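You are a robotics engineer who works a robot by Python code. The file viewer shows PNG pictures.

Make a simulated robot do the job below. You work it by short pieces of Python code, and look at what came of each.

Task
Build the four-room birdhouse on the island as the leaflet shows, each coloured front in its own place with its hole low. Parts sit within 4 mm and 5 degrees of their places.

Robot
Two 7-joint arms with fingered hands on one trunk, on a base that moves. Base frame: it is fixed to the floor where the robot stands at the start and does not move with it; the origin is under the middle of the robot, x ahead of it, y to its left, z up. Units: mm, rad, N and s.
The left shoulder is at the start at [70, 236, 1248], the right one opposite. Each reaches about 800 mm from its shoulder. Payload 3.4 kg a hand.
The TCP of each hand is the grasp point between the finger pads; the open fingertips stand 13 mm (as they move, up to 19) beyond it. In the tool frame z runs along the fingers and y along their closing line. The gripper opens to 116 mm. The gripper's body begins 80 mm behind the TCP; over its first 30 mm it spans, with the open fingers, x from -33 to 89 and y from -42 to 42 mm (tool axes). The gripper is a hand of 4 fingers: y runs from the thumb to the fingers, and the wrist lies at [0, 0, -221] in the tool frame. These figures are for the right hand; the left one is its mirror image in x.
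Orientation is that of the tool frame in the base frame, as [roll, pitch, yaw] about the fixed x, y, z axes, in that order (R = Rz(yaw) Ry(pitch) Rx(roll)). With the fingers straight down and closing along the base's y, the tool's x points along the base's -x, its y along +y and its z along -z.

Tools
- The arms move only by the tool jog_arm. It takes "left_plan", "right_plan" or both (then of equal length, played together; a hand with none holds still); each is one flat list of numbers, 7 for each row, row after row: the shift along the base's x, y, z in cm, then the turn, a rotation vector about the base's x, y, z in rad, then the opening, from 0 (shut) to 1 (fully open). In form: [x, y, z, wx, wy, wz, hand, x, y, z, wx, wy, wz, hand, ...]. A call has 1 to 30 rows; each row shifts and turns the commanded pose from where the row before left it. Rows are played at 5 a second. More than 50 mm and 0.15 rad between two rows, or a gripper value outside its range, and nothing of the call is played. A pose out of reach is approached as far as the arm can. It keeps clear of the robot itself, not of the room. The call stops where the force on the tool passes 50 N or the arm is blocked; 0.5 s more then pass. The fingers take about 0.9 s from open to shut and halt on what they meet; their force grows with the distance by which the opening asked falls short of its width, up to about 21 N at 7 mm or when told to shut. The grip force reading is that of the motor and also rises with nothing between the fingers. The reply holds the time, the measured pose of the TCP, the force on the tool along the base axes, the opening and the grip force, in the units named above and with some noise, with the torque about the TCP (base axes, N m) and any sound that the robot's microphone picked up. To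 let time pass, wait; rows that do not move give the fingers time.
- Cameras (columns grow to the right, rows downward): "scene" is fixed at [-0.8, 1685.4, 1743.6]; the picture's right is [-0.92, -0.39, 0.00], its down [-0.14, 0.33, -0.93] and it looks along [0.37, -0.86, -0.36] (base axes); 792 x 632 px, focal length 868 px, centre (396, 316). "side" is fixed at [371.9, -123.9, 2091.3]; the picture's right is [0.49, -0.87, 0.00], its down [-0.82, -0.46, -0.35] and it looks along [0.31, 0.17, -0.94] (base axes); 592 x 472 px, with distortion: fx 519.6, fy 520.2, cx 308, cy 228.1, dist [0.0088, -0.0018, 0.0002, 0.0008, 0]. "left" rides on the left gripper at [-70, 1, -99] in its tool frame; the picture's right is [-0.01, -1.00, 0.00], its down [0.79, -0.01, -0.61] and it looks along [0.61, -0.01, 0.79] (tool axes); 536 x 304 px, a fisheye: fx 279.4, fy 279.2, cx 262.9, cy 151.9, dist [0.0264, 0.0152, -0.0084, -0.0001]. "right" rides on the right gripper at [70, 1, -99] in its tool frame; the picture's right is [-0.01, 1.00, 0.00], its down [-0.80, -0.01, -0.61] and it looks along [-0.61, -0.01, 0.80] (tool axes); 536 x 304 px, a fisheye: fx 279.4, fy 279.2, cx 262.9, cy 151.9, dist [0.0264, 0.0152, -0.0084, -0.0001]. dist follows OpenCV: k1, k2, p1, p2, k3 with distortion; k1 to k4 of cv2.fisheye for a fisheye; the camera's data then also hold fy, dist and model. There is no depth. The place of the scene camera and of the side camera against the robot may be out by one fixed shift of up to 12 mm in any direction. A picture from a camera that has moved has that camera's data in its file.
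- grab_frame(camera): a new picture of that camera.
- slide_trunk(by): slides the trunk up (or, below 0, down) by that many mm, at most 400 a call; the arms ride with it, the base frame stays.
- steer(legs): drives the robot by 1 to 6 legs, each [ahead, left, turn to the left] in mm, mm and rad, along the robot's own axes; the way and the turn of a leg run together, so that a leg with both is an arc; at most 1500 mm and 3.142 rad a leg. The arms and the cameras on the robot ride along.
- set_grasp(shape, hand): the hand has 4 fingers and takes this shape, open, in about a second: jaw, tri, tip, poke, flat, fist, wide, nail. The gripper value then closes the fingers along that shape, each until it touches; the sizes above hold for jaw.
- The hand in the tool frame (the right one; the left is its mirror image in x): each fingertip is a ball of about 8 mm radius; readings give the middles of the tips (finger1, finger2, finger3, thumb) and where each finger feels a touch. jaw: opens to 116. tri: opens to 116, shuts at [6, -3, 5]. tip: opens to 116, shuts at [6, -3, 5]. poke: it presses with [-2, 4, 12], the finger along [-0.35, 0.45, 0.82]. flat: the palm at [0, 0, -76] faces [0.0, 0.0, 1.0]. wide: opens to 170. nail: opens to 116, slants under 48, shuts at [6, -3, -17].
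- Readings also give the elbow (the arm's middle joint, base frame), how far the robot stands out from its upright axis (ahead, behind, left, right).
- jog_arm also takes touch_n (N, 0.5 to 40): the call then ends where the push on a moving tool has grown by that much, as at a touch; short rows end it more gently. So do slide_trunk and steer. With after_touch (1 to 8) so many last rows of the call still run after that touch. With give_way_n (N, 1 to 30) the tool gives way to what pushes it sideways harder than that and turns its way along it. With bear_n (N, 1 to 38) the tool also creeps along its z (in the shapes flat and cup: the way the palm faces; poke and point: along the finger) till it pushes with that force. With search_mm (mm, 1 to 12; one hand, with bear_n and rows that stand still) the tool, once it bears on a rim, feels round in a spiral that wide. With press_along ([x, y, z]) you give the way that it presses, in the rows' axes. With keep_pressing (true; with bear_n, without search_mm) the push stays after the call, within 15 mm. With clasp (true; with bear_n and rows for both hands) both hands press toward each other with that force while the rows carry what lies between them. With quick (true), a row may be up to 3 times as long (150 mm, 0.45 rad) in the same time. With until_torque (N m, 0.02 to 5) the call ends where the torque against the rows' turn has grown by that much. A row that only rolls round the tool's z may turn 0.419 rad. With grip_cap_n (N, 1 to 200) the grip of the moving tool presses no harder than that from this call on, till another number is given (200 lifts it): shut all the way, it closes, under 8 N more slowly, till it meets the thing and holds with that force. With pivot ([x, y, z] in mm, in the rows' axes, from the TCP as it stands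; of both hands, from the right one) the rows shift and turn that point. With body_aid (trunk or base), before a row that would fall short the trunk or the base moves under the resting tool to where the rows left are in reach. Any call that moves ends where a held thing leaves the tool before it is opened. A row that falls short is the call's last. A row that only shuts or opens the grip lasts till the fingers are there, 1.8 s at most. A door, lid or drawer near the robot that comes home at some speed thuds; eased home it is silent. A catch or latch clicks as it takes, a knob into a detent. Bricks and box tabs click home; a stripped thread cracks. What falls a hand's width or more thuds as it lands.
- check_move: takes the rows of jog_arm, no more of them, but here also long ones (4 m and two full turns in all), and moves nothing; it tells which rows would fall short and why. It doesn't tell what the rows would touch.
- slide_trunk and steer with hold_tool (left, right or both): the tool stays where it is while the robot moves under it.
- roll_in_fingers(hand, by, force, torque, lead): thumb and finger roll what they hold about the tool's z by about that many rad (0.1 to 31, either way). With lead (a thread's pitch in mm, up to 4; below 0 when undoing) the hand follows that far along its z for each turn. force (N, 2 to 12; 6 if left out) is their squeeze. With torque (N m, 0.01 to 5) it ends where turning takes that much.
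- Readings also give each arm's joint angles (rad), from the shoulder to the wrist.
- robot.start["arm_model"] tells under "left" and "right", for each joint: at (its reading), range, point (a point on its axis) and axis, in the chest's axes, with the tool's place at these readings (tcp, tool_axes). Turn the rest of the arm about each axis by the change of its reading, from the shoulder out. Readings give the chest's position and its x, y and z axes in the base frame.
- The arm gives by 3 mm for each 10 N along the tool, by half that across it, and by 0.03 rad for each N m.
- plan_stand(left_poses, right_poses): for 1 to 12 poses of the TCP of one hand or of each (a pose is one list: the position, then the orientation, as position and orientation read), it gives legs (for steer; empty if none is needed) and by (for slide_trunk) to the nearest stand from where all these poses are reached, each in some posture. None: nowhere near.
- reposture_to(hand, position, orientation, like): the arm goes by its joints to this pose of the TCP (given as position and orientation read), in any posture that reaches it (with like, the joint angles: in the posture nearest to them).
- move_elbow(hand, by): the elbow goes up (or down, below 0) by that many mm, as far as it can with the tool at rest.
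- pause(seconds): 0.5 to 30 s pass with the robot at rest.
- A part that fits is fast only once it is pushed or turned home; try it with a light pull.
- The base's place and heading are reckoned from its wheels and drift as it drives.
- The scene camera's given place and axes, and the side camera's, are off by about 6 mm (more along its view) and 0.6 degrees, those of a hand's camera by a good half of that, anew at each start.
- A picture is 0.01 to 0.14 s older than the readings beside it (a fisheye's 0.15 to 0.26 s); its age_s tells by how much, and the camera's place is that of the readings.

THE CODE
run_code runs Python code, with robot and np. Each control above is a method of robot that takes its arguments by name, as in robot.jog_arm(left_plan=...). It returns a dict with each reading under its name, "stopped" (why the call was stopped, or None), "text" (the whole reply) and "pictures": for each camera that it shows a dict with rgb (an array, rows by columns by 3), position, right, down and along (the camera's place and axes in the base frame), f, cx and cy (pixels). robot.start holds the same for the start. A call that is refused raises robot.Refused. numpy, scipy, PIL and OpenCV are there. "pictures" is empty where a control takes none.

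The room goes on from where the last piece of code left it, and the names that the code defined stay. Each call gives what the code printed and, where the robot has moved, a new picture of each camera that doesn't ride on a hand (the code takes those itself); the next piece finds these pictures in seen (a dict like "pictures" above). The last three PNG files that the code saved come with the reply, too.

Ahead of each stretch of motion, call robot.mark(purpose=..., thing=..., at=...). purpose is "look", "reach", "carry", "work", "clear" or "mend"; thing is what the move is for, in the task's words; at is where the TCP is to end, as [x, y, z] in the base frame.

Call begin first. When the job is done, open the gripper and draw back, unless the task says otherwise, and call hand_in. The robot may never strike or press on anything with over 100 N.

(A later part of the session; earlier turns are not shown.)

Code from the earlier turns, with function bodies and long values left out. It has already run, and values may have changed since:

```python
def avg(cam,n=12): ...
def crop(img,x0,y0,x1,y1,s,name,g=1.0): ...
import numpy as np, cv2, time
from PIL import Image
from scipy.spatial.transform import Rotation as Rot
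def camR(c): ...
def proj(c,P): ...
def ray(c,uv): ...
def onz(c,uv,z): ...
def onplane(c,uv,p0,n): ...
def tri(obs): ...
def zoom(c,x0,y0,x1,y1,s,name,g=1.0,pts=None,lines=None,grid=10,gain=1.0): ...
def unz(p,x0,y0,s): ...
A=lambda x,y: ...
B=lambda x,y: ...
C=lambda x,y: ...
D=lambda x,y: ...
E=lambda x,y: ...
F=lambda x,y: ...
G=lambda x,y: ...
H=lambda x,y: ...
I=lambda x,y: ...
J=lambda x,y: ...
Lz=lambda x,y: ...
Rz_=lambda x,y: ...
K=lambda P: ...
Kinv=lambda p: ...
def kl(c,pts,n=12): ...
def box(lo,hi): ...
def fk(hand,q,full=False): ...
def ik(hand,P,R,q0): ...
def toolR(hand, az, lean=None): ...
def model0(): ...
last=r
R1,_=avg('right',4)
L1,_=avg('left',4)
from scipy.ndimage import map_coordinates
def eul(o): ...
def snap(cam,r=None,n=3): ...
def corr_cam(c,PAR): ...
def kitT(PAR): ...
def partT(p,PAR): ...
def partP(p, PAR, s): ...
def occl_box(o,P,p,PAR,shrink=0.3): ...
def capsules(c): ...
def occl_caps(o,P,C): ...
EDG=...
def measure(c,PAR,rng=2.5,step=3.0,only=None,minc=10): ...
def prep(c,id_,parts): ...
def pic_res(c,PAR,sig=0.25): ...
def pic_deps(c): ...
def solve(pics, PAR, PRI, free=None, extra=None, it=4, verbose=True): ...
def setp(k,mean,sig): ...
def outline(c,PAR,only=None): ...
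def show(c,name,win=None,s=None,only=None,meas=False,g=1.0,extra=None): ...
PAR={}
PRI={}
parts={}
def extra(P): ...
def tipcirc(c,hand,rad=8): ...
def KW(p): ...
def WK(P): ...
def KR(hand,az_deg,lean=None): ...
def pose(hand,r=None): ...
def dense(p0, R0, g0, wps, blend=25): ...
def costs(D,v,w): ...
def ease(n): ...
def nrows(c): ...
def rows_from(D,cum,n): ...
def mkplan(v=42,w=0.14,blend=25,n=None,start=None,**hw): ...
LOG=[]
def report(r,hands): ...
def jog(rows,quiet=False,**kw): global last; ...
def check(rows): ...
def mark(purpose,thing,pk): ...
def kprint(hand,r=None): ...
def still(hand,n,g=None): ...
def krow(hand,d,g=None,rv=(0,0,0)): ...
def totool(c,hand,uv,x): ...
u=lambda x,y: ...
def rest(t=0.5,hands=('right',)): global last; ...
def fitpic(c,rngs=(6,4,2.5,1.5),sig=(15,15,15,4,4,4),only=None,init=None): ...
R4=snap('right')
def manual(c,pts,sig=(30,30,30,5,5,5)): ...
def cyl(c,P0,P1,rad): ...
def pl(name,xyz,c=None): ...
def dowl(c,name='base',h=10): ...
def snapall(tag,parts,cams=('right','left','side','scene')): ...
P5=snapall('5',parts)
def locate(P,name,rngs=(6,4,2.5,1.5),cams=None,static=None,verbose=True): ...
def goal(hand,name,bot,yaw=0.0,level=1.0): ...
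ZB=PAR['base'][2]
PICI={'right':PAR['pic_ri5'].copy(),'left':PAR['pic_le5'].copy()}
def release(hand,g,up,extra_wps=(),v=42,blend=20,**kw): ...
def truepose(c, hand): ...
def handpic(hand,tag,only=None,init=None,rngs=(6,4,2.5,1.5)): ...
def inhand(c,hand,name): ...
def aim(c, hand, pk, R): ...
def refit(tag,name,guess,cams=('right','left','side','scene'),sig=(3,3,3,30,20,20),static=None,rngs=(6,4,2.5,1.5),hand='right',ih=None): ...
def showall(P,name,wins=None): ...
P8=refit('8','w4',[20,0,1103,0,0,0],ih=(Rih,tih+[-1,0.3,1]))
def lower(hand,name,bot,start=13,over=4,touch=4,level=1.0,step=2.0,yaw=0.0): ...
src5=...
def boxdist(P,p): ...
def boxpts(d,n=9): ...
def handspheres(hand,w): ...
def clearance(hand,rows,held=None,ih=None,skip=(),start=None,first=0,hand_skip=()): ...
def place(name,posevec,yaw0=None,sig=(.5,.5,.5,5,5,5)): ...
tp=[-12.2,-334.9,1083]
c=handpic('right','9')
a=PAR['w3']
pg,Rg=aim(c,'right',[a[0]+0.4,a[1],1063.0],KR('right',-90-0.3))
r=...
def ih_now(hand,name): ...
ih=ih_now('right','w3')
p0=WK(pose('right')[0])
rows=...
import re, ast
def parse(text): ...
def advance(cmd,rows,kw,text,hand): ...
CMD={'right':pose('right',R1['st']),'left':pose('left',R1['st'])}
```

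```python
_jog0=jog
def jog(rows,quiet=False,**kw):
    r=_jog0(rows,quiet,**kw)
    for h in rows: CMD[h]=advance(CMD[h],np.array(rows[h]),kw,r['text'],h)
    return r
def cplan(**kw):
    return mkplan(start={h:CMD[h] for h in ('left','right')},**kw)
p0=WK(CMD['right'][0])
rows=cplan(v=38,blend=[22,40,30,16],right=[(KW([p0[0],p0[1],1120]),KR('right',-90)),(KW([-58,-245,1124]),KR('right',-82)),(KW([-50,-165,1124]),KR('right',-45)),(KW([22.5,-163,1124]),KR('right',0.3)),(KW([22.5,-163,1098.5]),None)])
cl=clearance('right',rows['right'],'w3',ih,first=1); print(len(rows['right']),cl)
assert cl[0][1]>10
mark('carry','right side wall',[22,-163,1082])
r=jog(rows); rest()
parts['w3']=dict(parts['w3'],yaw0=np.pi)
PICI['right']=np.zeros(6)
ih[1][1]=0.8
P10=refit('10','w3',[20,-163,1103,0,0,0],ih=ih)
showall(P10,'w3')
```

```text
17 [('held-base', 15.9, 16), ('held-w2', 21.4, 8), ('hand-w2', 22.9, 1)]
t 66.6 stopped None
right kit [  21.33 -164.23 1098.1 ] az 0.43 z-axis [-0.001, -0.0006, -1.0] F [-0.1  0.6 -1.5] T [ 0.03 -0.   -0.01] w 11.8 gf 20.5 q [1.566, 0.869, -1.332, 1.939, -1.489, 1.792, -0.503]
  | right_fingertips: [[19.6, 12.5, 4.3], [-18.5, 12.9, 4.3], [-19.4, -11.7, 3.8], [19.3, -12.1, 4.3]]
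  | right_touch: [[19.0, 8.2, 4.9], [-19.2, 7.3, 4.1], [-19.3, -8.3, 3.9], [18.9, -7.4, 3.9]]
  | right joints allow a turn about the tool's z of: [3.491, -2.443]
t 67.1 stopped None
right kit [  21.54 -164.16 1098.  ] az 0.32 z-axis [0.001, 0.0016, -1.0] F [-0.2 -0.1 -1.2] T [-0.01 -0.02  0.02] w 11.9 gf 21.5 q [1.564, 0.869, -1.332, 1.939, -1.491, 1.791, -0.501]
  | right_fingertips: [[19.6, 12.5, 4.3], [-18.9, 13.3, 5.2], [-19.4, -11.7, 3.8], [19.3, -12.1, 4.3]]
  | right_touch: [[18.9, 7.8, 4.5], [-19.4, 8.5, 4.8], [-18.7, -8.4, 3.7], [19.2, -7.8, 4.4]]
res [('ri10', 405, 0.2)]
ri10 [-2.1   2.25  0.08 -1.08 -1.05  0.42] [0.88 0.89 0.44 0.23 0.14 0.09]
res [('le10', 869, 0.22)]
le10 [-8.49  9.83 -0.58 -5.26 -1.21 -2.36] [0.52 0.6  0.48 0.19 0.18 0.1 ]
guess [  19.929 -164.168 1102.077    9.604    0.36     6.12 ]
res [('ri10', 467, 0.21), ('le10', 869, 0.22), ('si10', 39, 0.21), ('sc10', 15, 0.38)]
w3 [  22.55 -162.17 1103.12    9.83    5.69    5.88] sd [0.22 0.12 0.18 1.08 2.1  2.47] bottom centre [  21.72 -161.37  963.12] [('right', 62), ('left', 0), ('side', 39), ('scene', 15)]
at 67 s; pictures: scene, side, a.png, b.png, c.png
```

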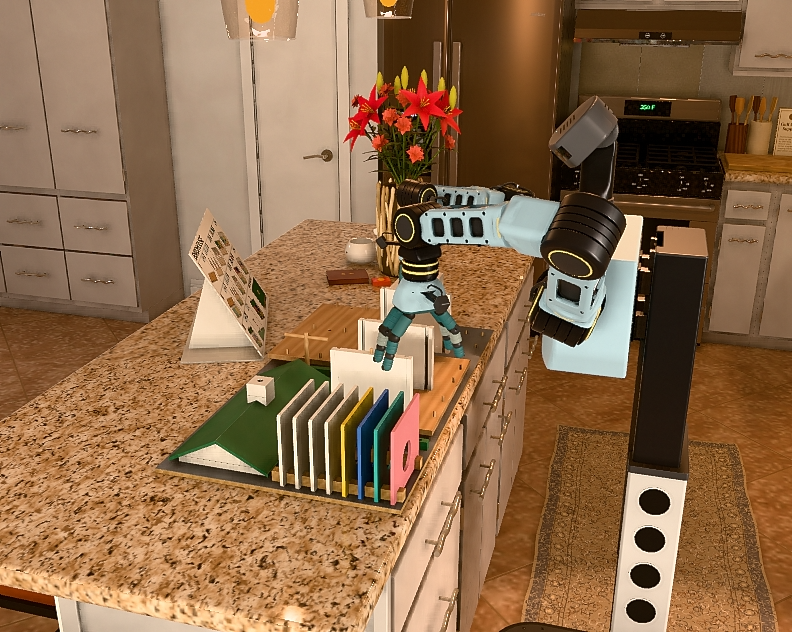

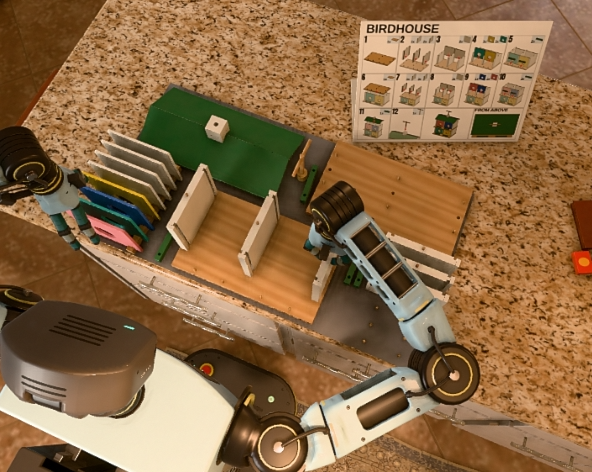

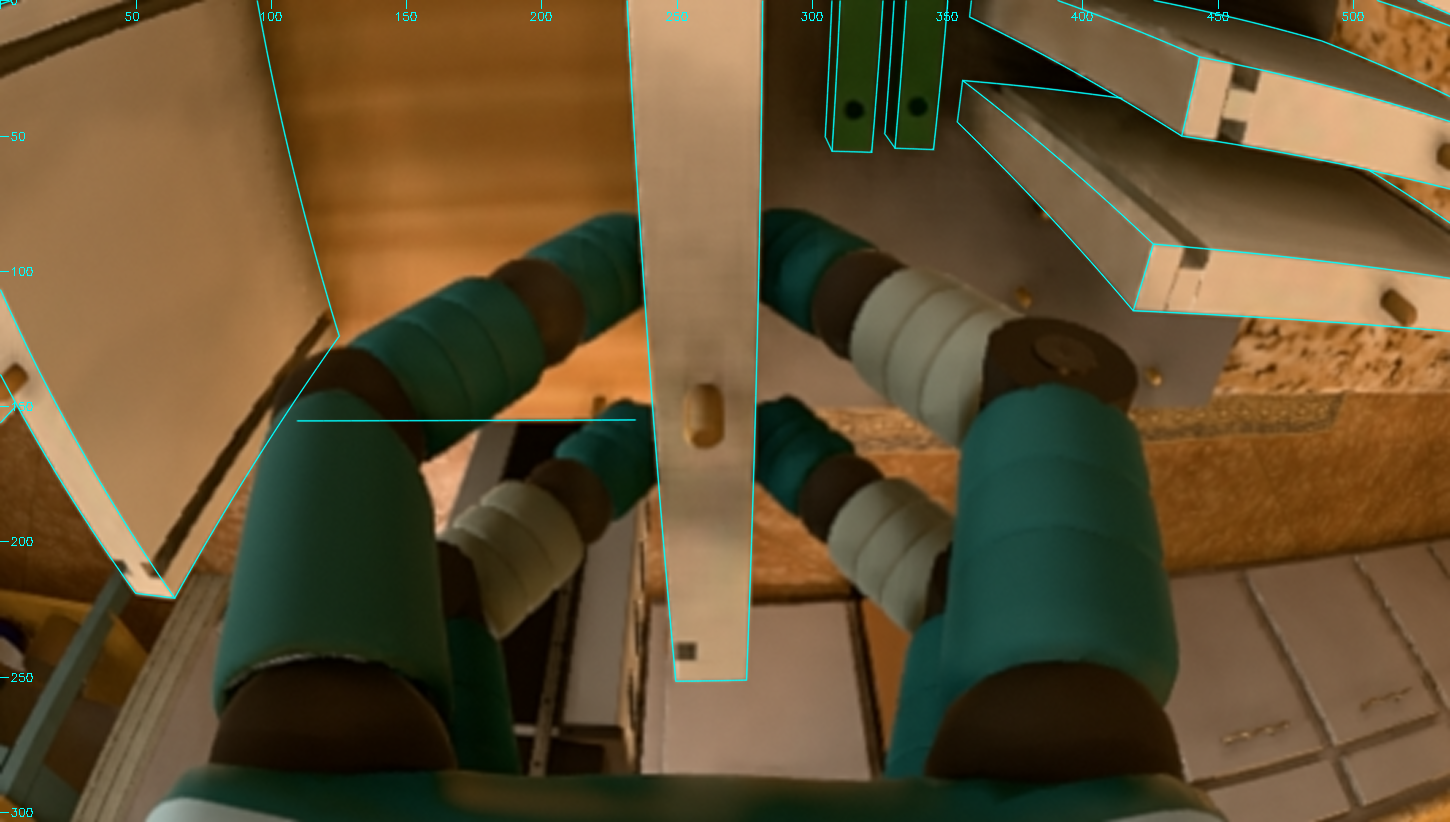

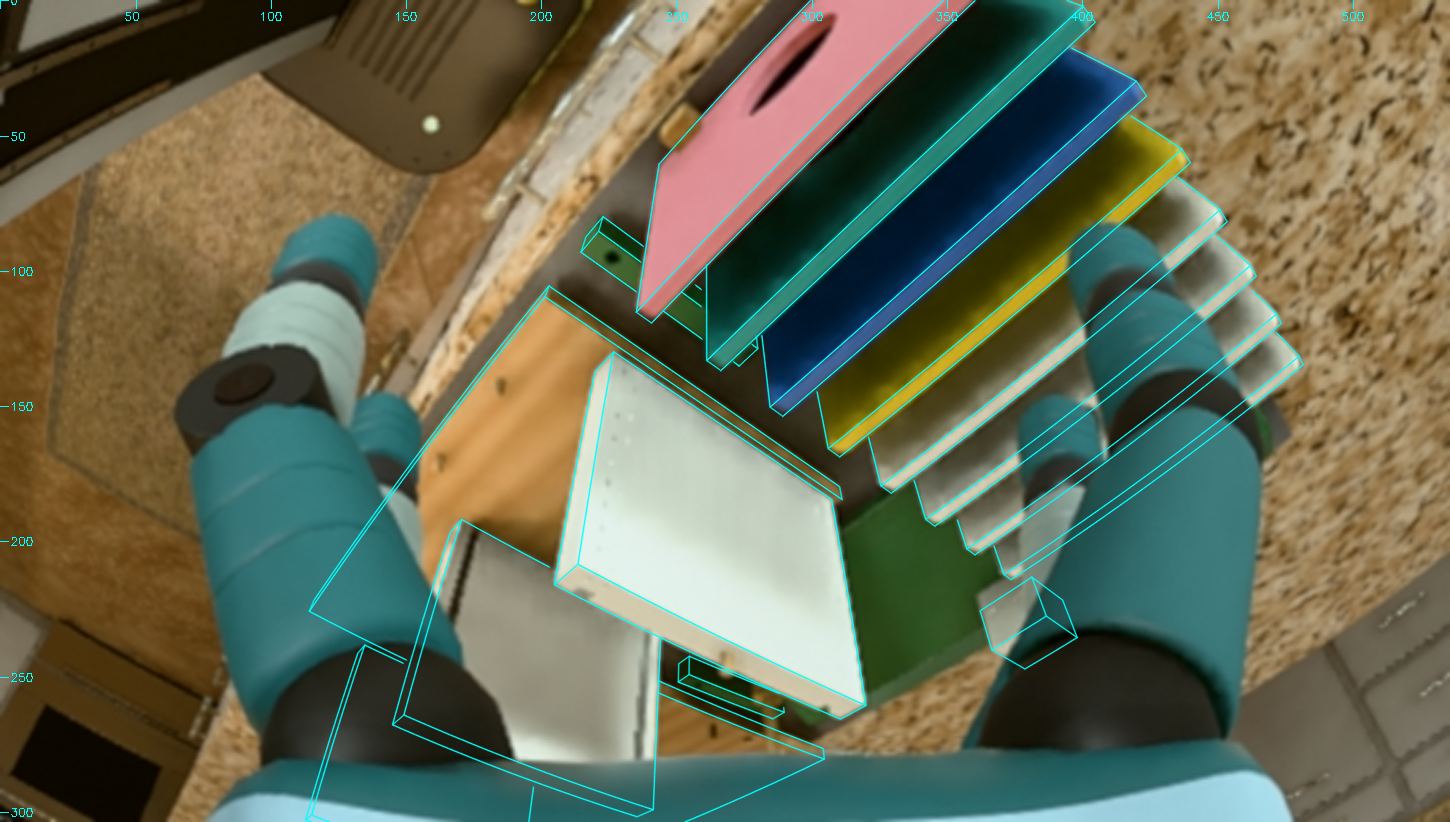

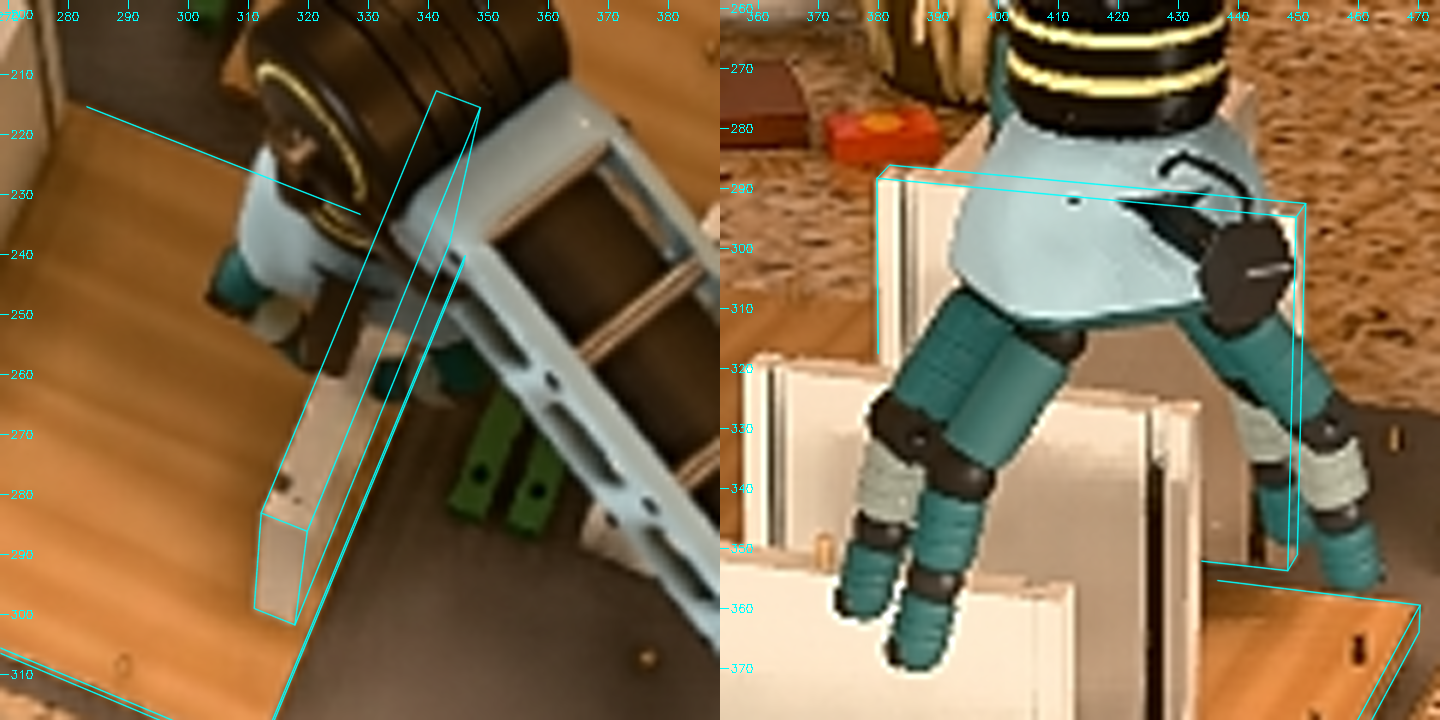

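```python
h=lower('right','w3',[20.4,-162.8,ZB],level=0.7)
```

```text
t 70.0 stopped stopped in row 11 (right hand): the force on the tool changed by as much as was asked; the commanded pose now lies on the row's line, as far along as the tool got
right kit [  18.6  -162.61 1081.6 ] az -0.14 z-axis [-0.001, -0.0016, -1.0] F [0.2 0.6 0.5] T [-0.02 -0.04 -0.02] w 11.9 gf 21.1 q [1.534, 0.881, -1.346, 1.962, -1.52, 1.763, -0.489]
  | right_fingertips: [[19.6, 12.5, 4.3], [-18.6, 13.1, 4.6], [-19.4, -11.7, 3.8], [19.3, -12.1, 4.3]]
  | right_touch: [[18.7, 7.4, 5.1], [-19.0, 7.3, 4.2], [-19.1, -8.1, 4.5], [19.8, -7.4, 4.2]]
  | right joints allow a turn about the tool's z of: [3.491, -2.443]
  | stopped in row 11 (right hand): the force on the tool changed by as much as was asked; the commanded pose now lies on the row's line, as far along as the tool got
foot above seat -0.11 hand vs aim [-1.04  2.44]
at 70 s; pictures: scene, side
```

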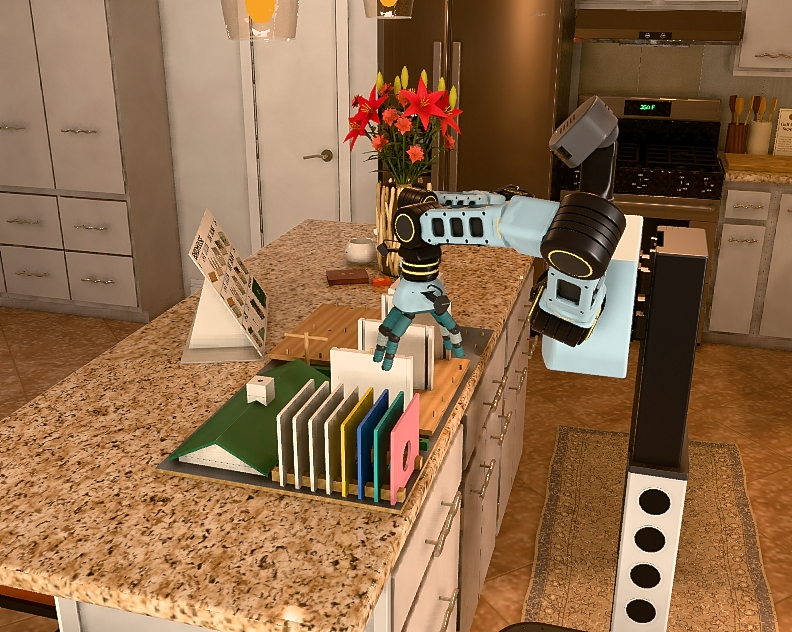

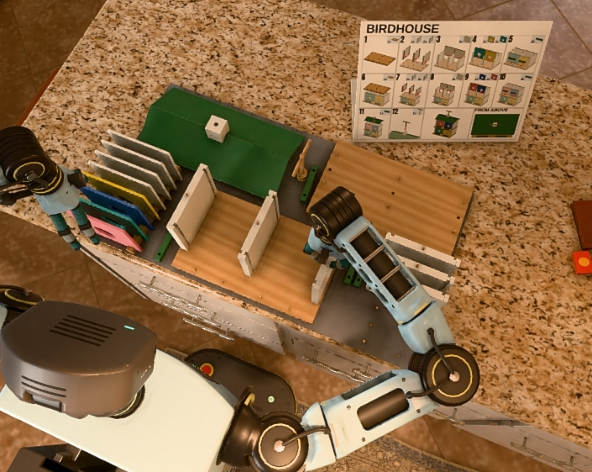

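```python
c=P10['right']; cc=corr_cam(c,PAR)
def local(c,name,uv,z=0):
    cc=corr_cam(c,PAR); R,t=partT(c['parts'][name],PAR); return (onplane(cc,uv,t+R[:,2]*z,R[:,2])-t)@R
def rectify(c,name,x0,x1,y0,y1,z=0,s=20):
    cc=corr_cam(c,PAR); R,t=partT(c['parts'][name],PAR)
    xs=np.arange(x0,x1,1/s); ys=np.arange(y0,y1,1/s); X,Y=np.meshgrid(xs,ys); P=np.stack([X,Y,X*0+z],-1).reshape(-1,3)@R.T+t
    uv=proj(cc,P); im=np.stack([map_coordinates(c['spl'][k],[uv[:,1],uv[:,0]],order=3,prefilter=False,mode='nearest') for k in range(3)],-1).reshape(len(ys),len(xs),3)
    return im,xs,ys
def ticks(im,xs,ys,st=5):
    a=np.ascontiguousarray(np.clip(im,0,255).astype(np.uint8))
    for x in np.arange(np.ceil(xs[0]),xs[-1]):
        i=int(np.argmin(abs(xs-x))); cv2.line(a,(i,0),(i,12 if x%st==0 else 5),(0,255,255),1)
        if x%st==0: cv2.putText(a,'%d'%x,(i-8,26),0,0.4,(0,255,255),1)
    for y in np.arange(np.ceil(ys[0]),ys[-1]):
        i=int(np.argmin(abs(ys-y))); cv2.line(a,(0,i),(12 if y%st==0 else 5,i),(0,255,255),1)
        if y%st==0: cv2.putText(a,'%d'%y,(14,i+4),0,0.4,(0,255,255),1)
    return a
ims=[]
for c_,n,x0 in [(P10['right'],'w3',52),(P10['right'],'w1',52),(P10['right'],'w2',52),(P8['right'],'w4',52),(R4,'w2',-85),(R1,'w4',52)]:
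    im,xs,ys=rectify(c_,n,x0,x0+33,-12,12,s=14); ims.append(ticks(im,xs,ys))
    for yy in (-6,6):
        g=im[np.abs(ys-yy)<0.7].mean((0,2)); d=np.gradient(g); m=(np.abs(np.abs(xs)-68)<6.5)
        print(n,yy,xs[m][np.argmin(d[m])].round(2),xs[m][np.argmax(d[m])].round(2),d[m].max().round(1))
Image.fromarray(np.vstack([np.hstack(ims[:3]),np.hstack(ims[3:])])).save('a.png')
im,xs,ys=rectify(P10['right'],'c3',-55,-15,-32,12,s=18); Image.fromarray(ticks(im*2,xs,ys)).save('b.png')
```

```text
w3 -6 64.43 71.29 4.3
w3 6 68.36 71.5 0.1
w1 -6 64.57 71.57 8.3
w1 6 64.64 71.64 8.2
w2 -6 64.43 71.79 5.7
w2 6 71.07 72.21 2.0
w4 -6 64.29 71.07 6.5
w4 6 64.36 71.43 5.3
w2 -6 -62.5 -64.57 6.7
w2 6 -72.79 -61.79 7.0
w4 -6 64.29 71.36 4.0
w4 6 64.43 71.43 3.2
at 70 s; pictures: a.png, b.png
```

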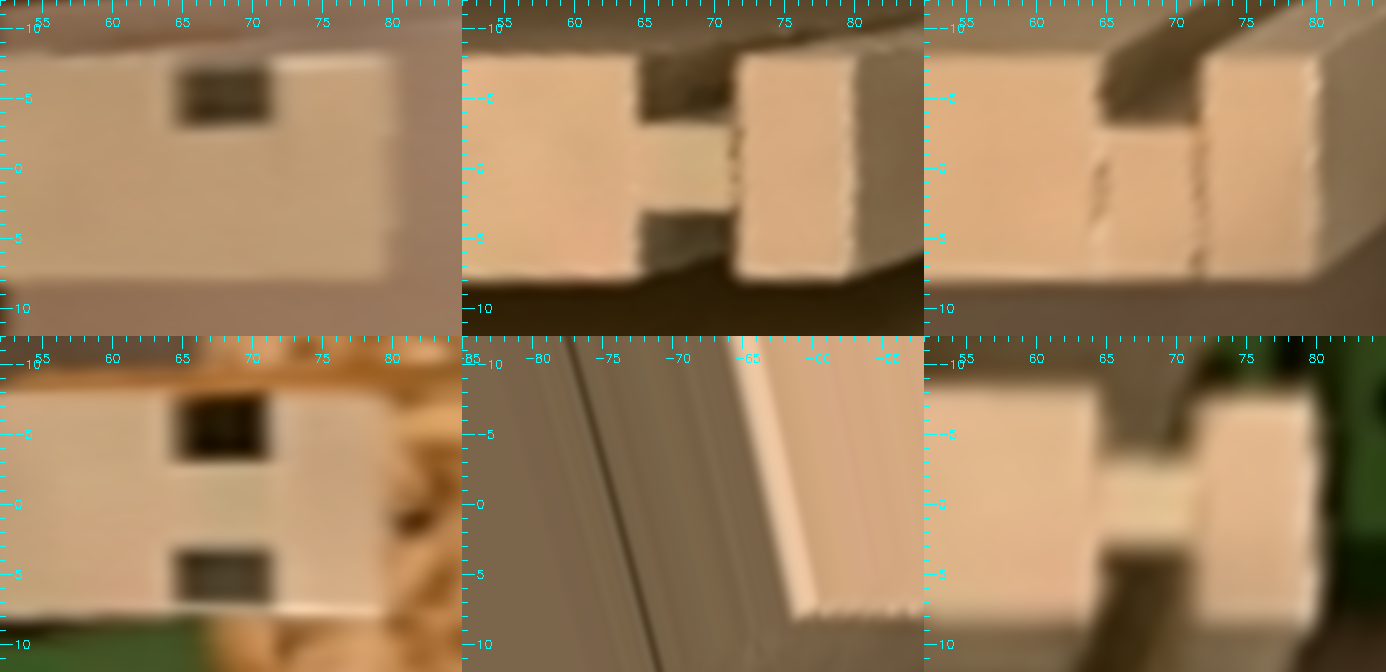

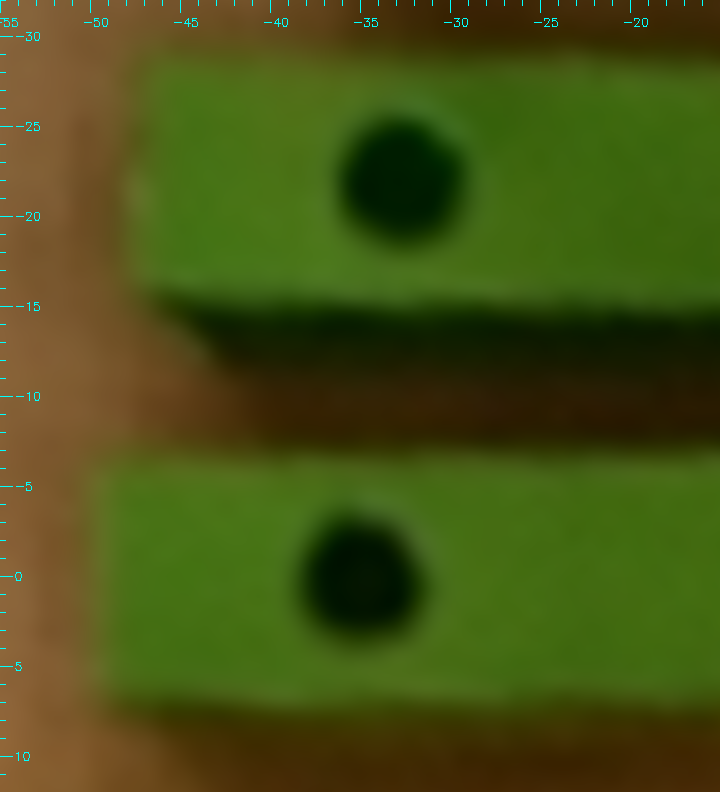

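```python
place('w3',[20,-163,ZB+140,0,0,0])
def vcam(hand,pk,R,ref):
    p0,R0=pose(hand,ref['st']); c={k:v for k,v in ref.items() if k not in('id',)}
    dR=R@R0.T; c['position']=KW(pk)+dR@(ref['position']-p0)
    for k in('right','down','along'): c[k]=dR@ref[k]
    return c
def leanto(az_deg,ang_deg):
    # tip the fingers toward azimuth az
    a=np.radians(az_deg); return np.radians(ang_deg)*np.array([np.sin(a),-np.cos(a),0])
def panel_lines(c,u,v,zb):
    q=[[u,v-77.5,zb],[u,v+77.5,zb],[u,v+77.5,zb+137],[u,v-77.5,zb+137],[u,v-77.5,zb]]
    return proj(c,np.array([KW(np.array(a)+(np.array(b)-a)*t) for a,b in zip(q[:-1],q[1:]) for t in np.linspace(0,1,8)]))
ims=[]
for pk,az,ln in [([-50,-290,1190],-105,22),([-90,-270,1190],-115,22),([0,-290,1190],-95,25),([-120,-260,1170],-122,25)]:
    R=KR('right',az,leanto(az+180,ln)); c=vcam('right',pk,R,R1)
    Ls=[panel_lines(c,u,v,1090) for u in(88,-48) for v in(81.5,-81.5)]
    ims.append(zoom(R1,0,0,536,304,1.35,None,lines=Ls,grid=0,gain=0.6))
    print(ik('right',(KW(pk)-np.array(last['chest position']))@np.array(last['chest axes']).T,np.array(last['chest axes'])@R,np.array(last['right_joint angles'])+[0,0,0,0,0,0,1.5]))
Image.fromarray(np.vstack([np.hstack(ims[:2]),np.hstack(ims[2:])])).save('a.png')
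a=zoom(P10['left'],215,70,335,190,6,None); b=zoom(P5['right'],340,0,460,120,6,None,gain=1.3)
Image.fromarray(np.hstack([a,b])).save('b.png')
```

```text
(array([ 1.692,  1.565, -1.185,  2.071, -1.05 ,  1.717,  0.9  ]), np.float64(0.001432753601630408))
(array([ 1.765,  1.694, -1.18 ,  2.286, -1.013,  1.667,  1.156]), np.float64(0.001811162769545423))
(array([ 1.607,  1.379, -1.154,  1.821, -1.071,  1.75 ,  0.671]), np.float64(0.0012035020174588067))
(array([ 1.824,  1.887, -1.239,  2.472, -1.002,  1.566,  1.246]), np.float64(0.0024390353963718607))
at 70 s; pictures: a.png, b.png
```

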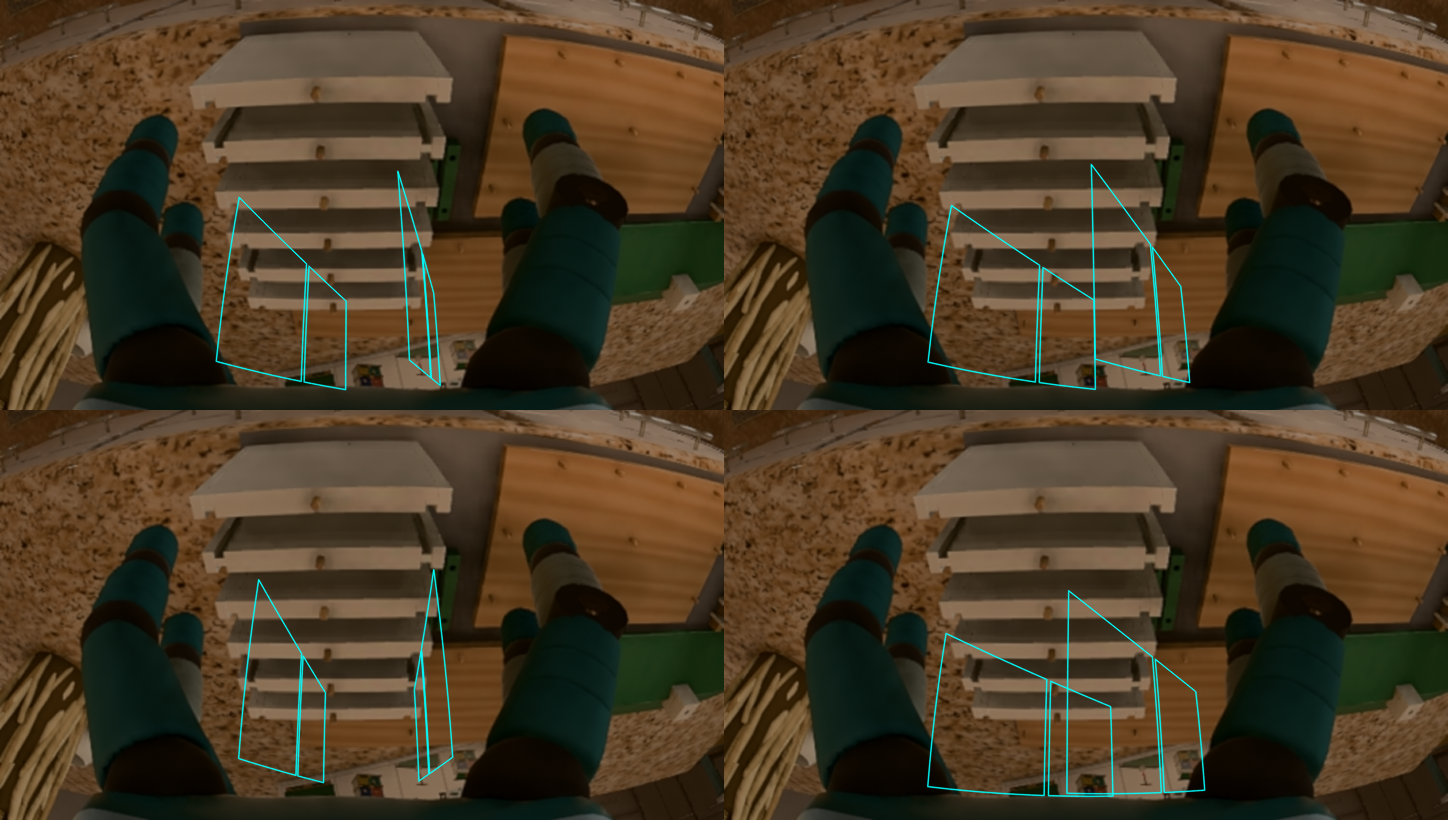

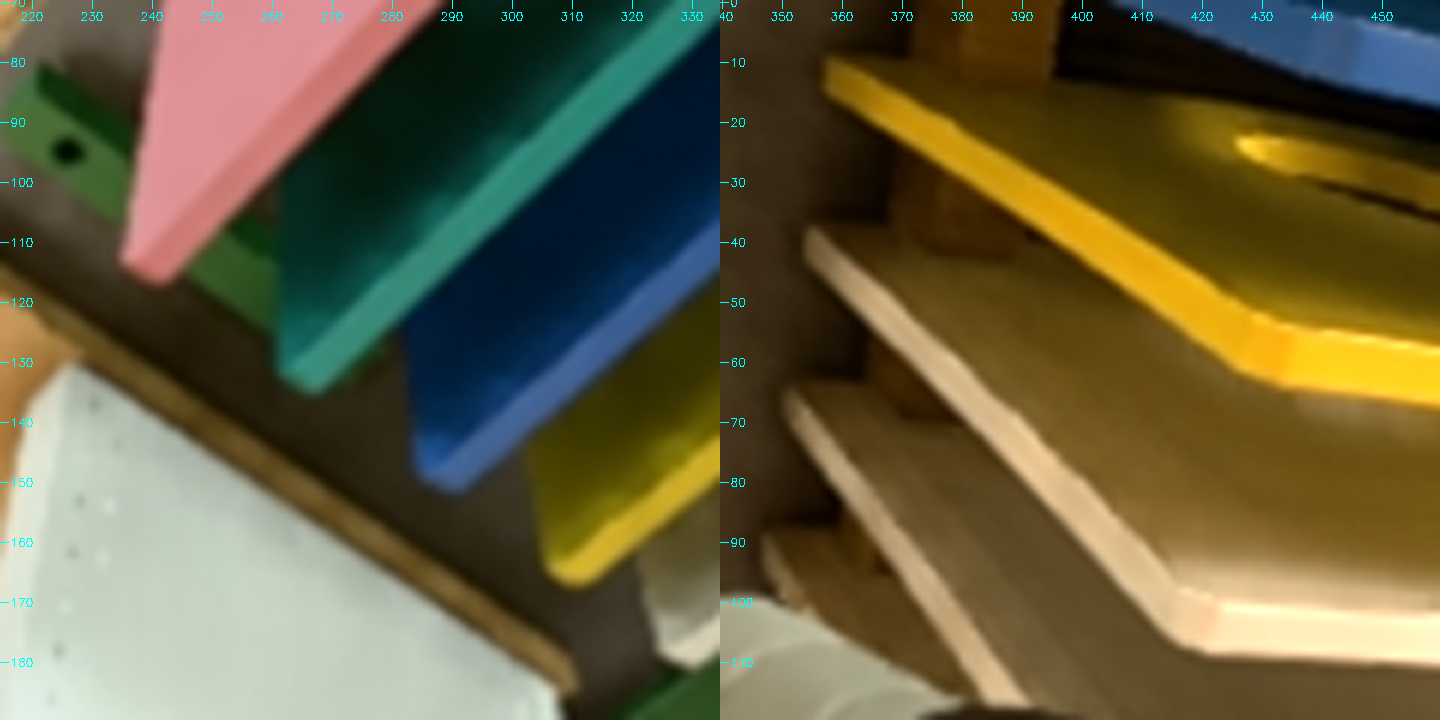

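```python
# left camera mount from its own fingertips (open hand)
def tipfit(hand,ref,shifts):
    p,R=pose(hand,ref['st']); P0=dict(PAR); P0['cam_'+hand]=np.zeros(6); c={k:v for k,v in ref.items() if k!='id'}
    T=np.array([R@np.array(t)+p for t in ref['st'][hand+'_fingertips']]); uv=proj(corr_cam(c,P0),T)+np.array(shifts)
    def f(P): return ((proj(corr_cam(c,P),T)-uv)/1.5).ravel()
    return f
tipL=tipfit('left',L1,[(6.0,-5),(5,-6),(1.5,-9),(3.2,-5.6)])
def ex2(P): return tipL(P)
ex2.deps=['cam_left']
PRI['cam_left']=(np.zeros(6),np.array([7,7,7,3,3,3.]))
c=P8['left']; PAR['cam_left'][:]=PAR['pic_le8']*0.7; PAR['pic_le8']*=0.3; PRI['pic_le8']=(np.zeros(6),np.array([2,2,2,2,2,2.]))
SD=solve([c],PAR,PRI,free={'cam_left','pic_le8'},extra=ex2); print(PAR['cam_left'],PAR['pic_le8'],tipL(PAR)*1.5)
PICI['left']=PAR['pic_le8'].copy()
mark('clear','right side wall',[-70,-275,1190])
r=jog({'right':np.array([krow('right',[0,0,0],30/116)])},quiet=True)
p0=WK(CMD['right'][0]); WAITR=([-70,-275,1190],KR('right',-112,leanto(68,24)))
tp=[101.5,335,1082]
rows=cplan(blend=22,right=[(KW([p0[0],p0[1],1135]),None),(KW(WAITR[0]),WAITR[1],1.0)],left=[(KW([tp[0],tp[1],1125]),KR('left',90),10.5/116),(KW(tp),None)])
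print(len(rows['left']),clearance('right',rows['right'],first=2),clearance('left',rows['left']),check(rows))
mark('reach','first back panel',[tp[0],tp[1],1062])
r=jog(rows); rest(hands=('left','right'))
c=handpic('left','11',init=PICI['left']); show(c,'a.png',extra=tipcirc(c,'left'))
```

```text
res [('le8', 870, 0.21)]
[-10.101   9.092   1.511  -3.691   1.773  -1.443] [-0.196  0.695 -0.66  -1.907 -2.704  1.166] [-0.028 -1.278 -0.168  0.117  0.941  2.515 -0.63  -0.044]
17 [] [('hand-p0', 8.1, 16), ('hand-p1', 9.2, 16)] every row is in reach
left fingertips at the last pose, as now bent (base frame): [[635.0, 492.0, 1078.0], [640.0, 454.0, 1078.0], [771.0, 469.0, 1078.0], [766.0, 507.0, 1078.0]]
right fingertips at the last pose, as now bent (base frame): [[577.0, -153.0, 1178.0], [586.0, -120.0, 1194.0], [630.0, -132.0, 1194.0], [621.0, -165.0, 1180.0]]
t 76.1 stopped None
right kit [ -71.69 -275.98 1190.6 ] az -112.15 z-axis [0.1526, 0.3732, -0.9151] F [ 0.8 -0.2  0.5] T [-0.01  0.    0.01] w 116.1 gf 0.2 q [1.674, 1.66, -1.131, 2.208, -1.016, 1.644, 1.058]
left kit [ 100.23  334.58 1083.4 ] az 89.90 z-axis [0.0006, -0.0, -1.0] F [ 0.1 -0.  -1.2] T [-0.01 -0.01  0.02] w 10.6 gf 0.1 q [-0.745, 2.391, 0.55, 1.56, -0.965, 1.253, 0.407]
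  | left_fingertips: [[-18.9, 12.5, 4.8], [18.8, 12.5, 3.6], [19.2, -13.8, 3.7], [-19.1, -13.4, 5.2]]
  | right_fingertips: [[18.8, 66.5, 4.9], [-18.7, 67.2, 4.5], [-18.9, -66.4, 5.3], [18.0, -67.0, 5.8]]
  | left joints allow a turn about the tool's z of: [3.491, -2.618]
  | right joints allow a turn about the tool's z of: [1.92, -4.014]
t 76.6 stopped None
left kit [ 100.22  334.48 1083.5 ] az 89.90 z-axis [0.0006, -0.0, -1.0] F [ 0.4  0.3 -0.3] T [-0.05  0.02  0.  ] w 10.6 gf 0.0 q [-0.745, 2.391, 0.55, 1.56, -0.965, 1.253, 0.407]
right kit [ -71.7  -276.08 1190.6 ] az -112.15 z-axis [0.1533, 0.3749, -0.9143] F [-0.3 -0.3  0.2] T [ 0.03 -0.   -0.01] w 116.1 gf 0.0 q [1.674, 1.66, -1.131, 2.208, -1.016, 1.644, 1.058]
  | left_fingertips: [[-18.9, 12.5, 4.8], [18.8, 12.5, 3.6], [19.2, -13.8, 3.7], [-19.1, -13.4, 5.2]]
  | right_fingertips: [[18.8, 66.5, 4.9], [-18.7, 67.2, 4.5], [-18.9, -66.4, 5.3], [18.0, -67.0, 5.8]]
res [('le11', 456, 0.22)]
le11 [ 0.48 -0.7  -6.04 -2.74 -2.22 -0.35] [0.61 0.51 0.81 0.08 0.24 0.13]
true [  97.33  336.49 1082.38] az 90.15 [-0.004  0.    -1.   ] offset [-2.88  2.01 -1.12]
at 77 s; pictures: scene, side, a.png
```

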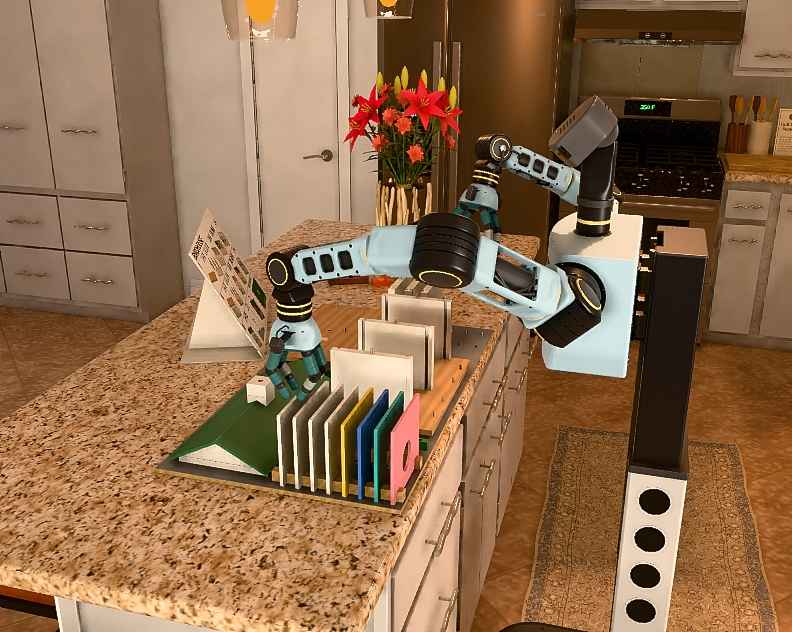

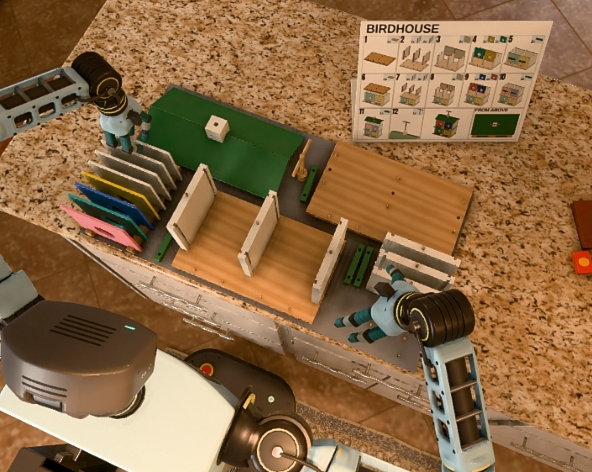

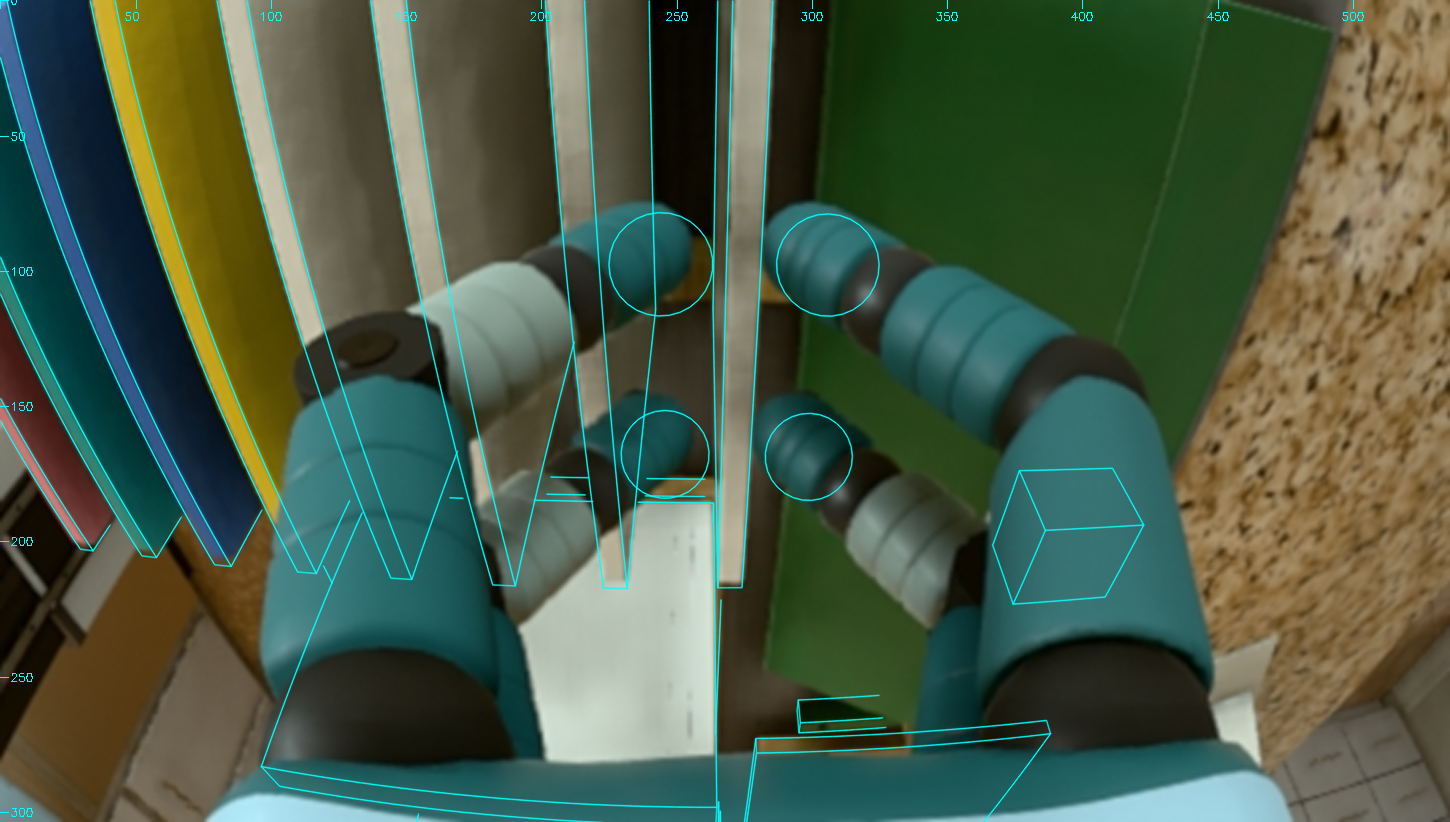

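```python
def tipcirc(c,hand,rad=8):
    p,R=truepose(c,hand) if c['name']==hand and 'id' in c else pose(hand,c['st']); cc=corr_cam(c,PAR); Ls=[]
    for t in c['st'][hand+'_fingertips']:
        X=R@np.array(t)+p; d=X-cc['position']; L=np.linalg.norm(d); d/=L; e1=np.cross(d,[0.3,0.5,0.8]); e1/=np.linalg.norm(e1); e2=np.cross(d,e1)
        a=np.linspace(0,2*np.pi,30); Ls.append(proj(cc,X+rad*L/np.sqrt(L*L-rad*rad)*(np.cos(a)[:,None]*e1+np.sin(a)[:,None]*e2)))
    return Ls
a=PAR['p0']; print(a)
pg,Rg=aim(c,'left',[a[0]-0.2,a[1],a[2]-1.8],KR('left',90))
rows=mkplan(v=4.5,blend=3,left=[(pg+[0,0,17],Rg),(pg,Rg)])
r=jog(rows,touch_n=3); rest(hands=('left',))
c=handpic('left','12',init=PAR['pic_le11']); show(c,'a.png',extra=tipcirc(c,'left'))
```

```text
[ 101.407  335.249 1064.38     3.889    2.83     1.64 ]
t 78.4 stopped None
left kit [ 103.73  331.85 1064.1 ] az 89.90 z-axis [0.0006, -0.0, -1.0] F [ 0.1 -0.6  1.5] T [0.03 0.02 0.  ] w 10.7 gf 0.0 q [-0.791, 2.405, 0.543, 1.553, -0.972, 1.206, 0.41]
  | left_fingertips: [[-18.9, 12.5, 4.8], [18.8, 12.5, 3.6], [19.2, -13.8, 3.7], [-19.1, -13.4, 5.2]]
  | left_touch: [[-18.4, 28.7, -3.5], -, -, -]
  | left joints allow a turn about the tool's z of: [3.491, -2.618]
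t 78.9 stopped None
left kit [ 103.66  332.06 1063.7 ] az 89.90 z-axis [0.0006, -0.0, -1.0] F [-0.1  0.   0.7] T [0.   0.04 0.01] w 10.7 gf 0.2 q [-0.791, 2.403, 0.543, 1.553, -0.972, 1.206, 0.408]
  | left_fingertips: [[-18.9, 12.5, 4.8], [18.8, 12.5, 3.6], [19.2, -13.8, 3.7], [-19.1, -13.4, 5.2]]
  | left_touch: [[-18.4, 29.3, -3.8], -, -, -]
res [('le12', 327, 0.42)]
le12 [-6.67  2.8  -0.52 -2.98 -1.47 -1.02] [0.71 0.52 0.64 0.08 0.18 0.13]
true [ 101.    333.18 1064.1 ] az 90.02 [ 0.003 -0.007 -1.   ] offset [-2.65  1.11  0.4 ]
at 79 s; pictures: scene, side, a.png
```

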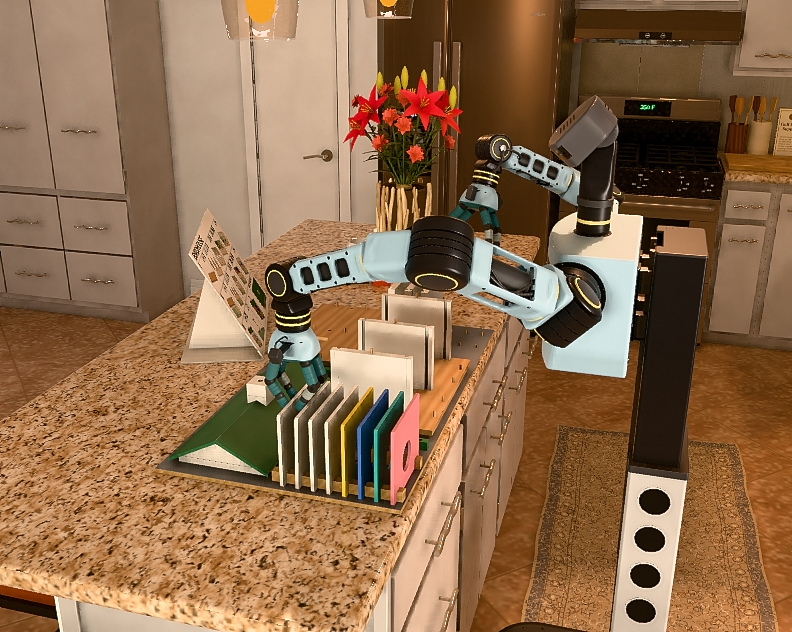

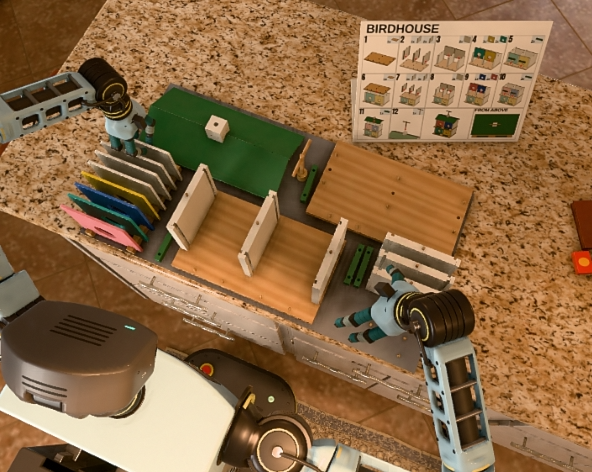

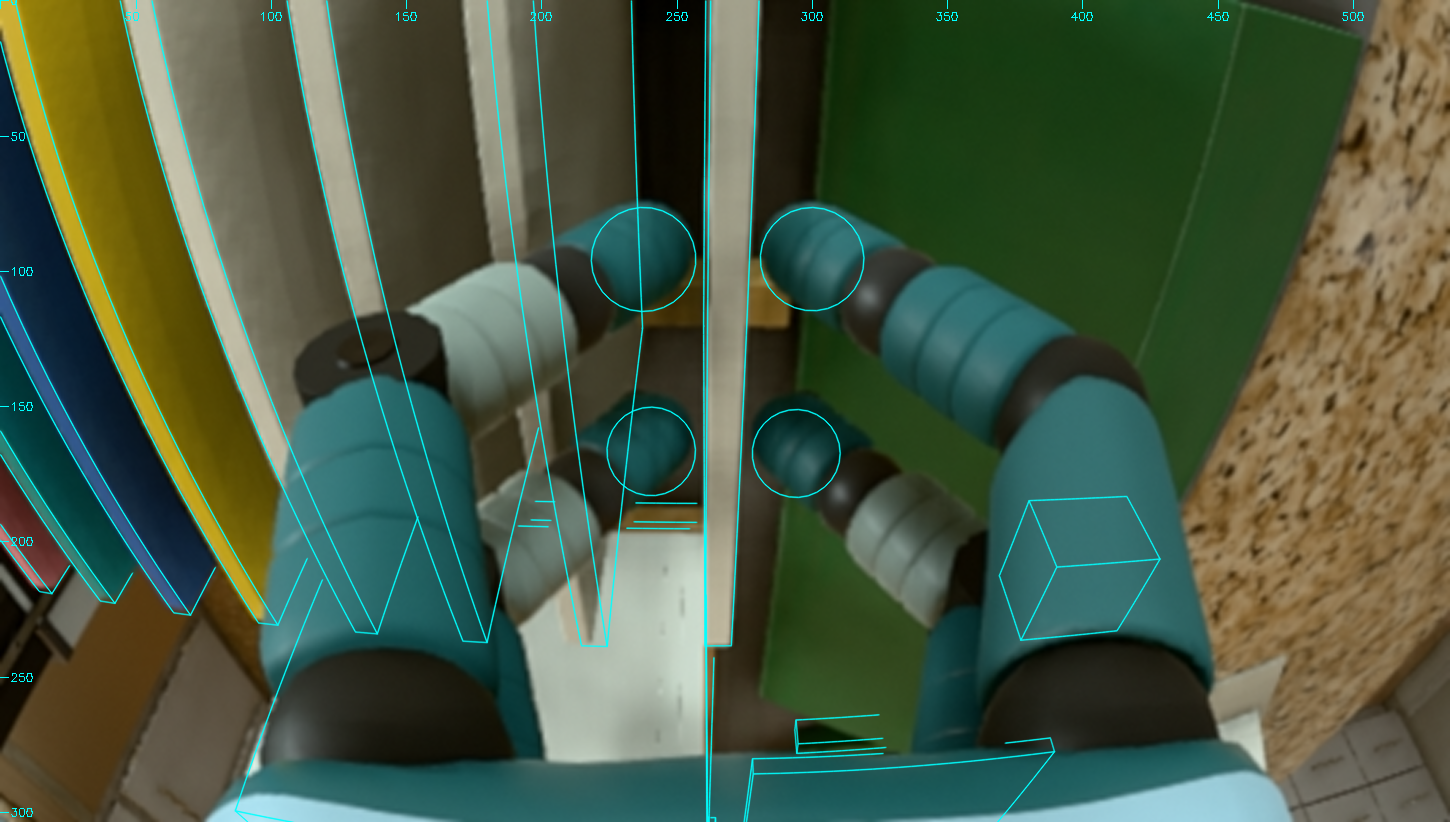

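```python
r=jog({'left':still('left',1,0.0)}); rest(hands=('left',))
c=handpic('left','13',init=PAR['pic_le11'],only=[n for n in parts if n not in('p0','p1')]); show(c,'a.png',extra=tipcirc(c,'left'))
```

```text
t 79.9 stopped None
left kit [ 104.43  332.68 1063.4 ] az 89.90 z-axis [0.0006, -0.0, -1.0] F [0.1 0.1 0.6] T [ 0.03 -0.   -0.04] w 0.6 gf 21.3 q [-0.791, 2.403, 0.543, 1.553, -0.972, 1.204, 0.408]
  | left_fingertips: [[-18.7, 8.7, 4.0], [19.0, 9.0, 3.7], [19.7, -6.9, 4.1], [-18.4, -7.1, 3.5]]
  | left_touch: [[-18.7, 4.2, 4.4], [19.3, 3.9, 3.8], [18.7, -1.7, 4.4], [-19.8, -2.2, 3.9]]
  | left joints allow a turn about the tool's z of: [3.491, -2.618]
t 80.4 stopped None
left kit [ 104.34  332.69 1063.3 ] az 89.79 z-axis [0.0006, -0.0, -1.0] F [ 0.1  0.1 -0.3] T [ 0.03  0.02 -0.04] w 0.8 gf 21.0 q [-0.791, 2.403, 0.543, 1.553, -0.974, 1.204, 0.408]
  | left_fingertips: [[-18.7, 8.7, 4.0], [19.0, 9.0, 3.7], [19.7, -6.9, 4.1], [-18.8, -6.6, 4.1]]
  | left_touch: [[-19.3, 4.2, 3.8], [19.0, 3.6, 4.4], [19.8, -1.9, 3.8], [-18.9, -2.4, 3.8]]
res [('le13', 292, 0.27)]
le13 [-8.7  14.1  -1.25 -2.93 -2.9  -4.58] [1.04 0.66 1.46 0.11 0.38 0.23]
true [ 103.09  336.94 1065.84] az 90.34 [ 0.011 -0.009 -1.   ] offset [-1.25  4.25  2.54]
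at 80 s; pictures: scene, side, a.png
```

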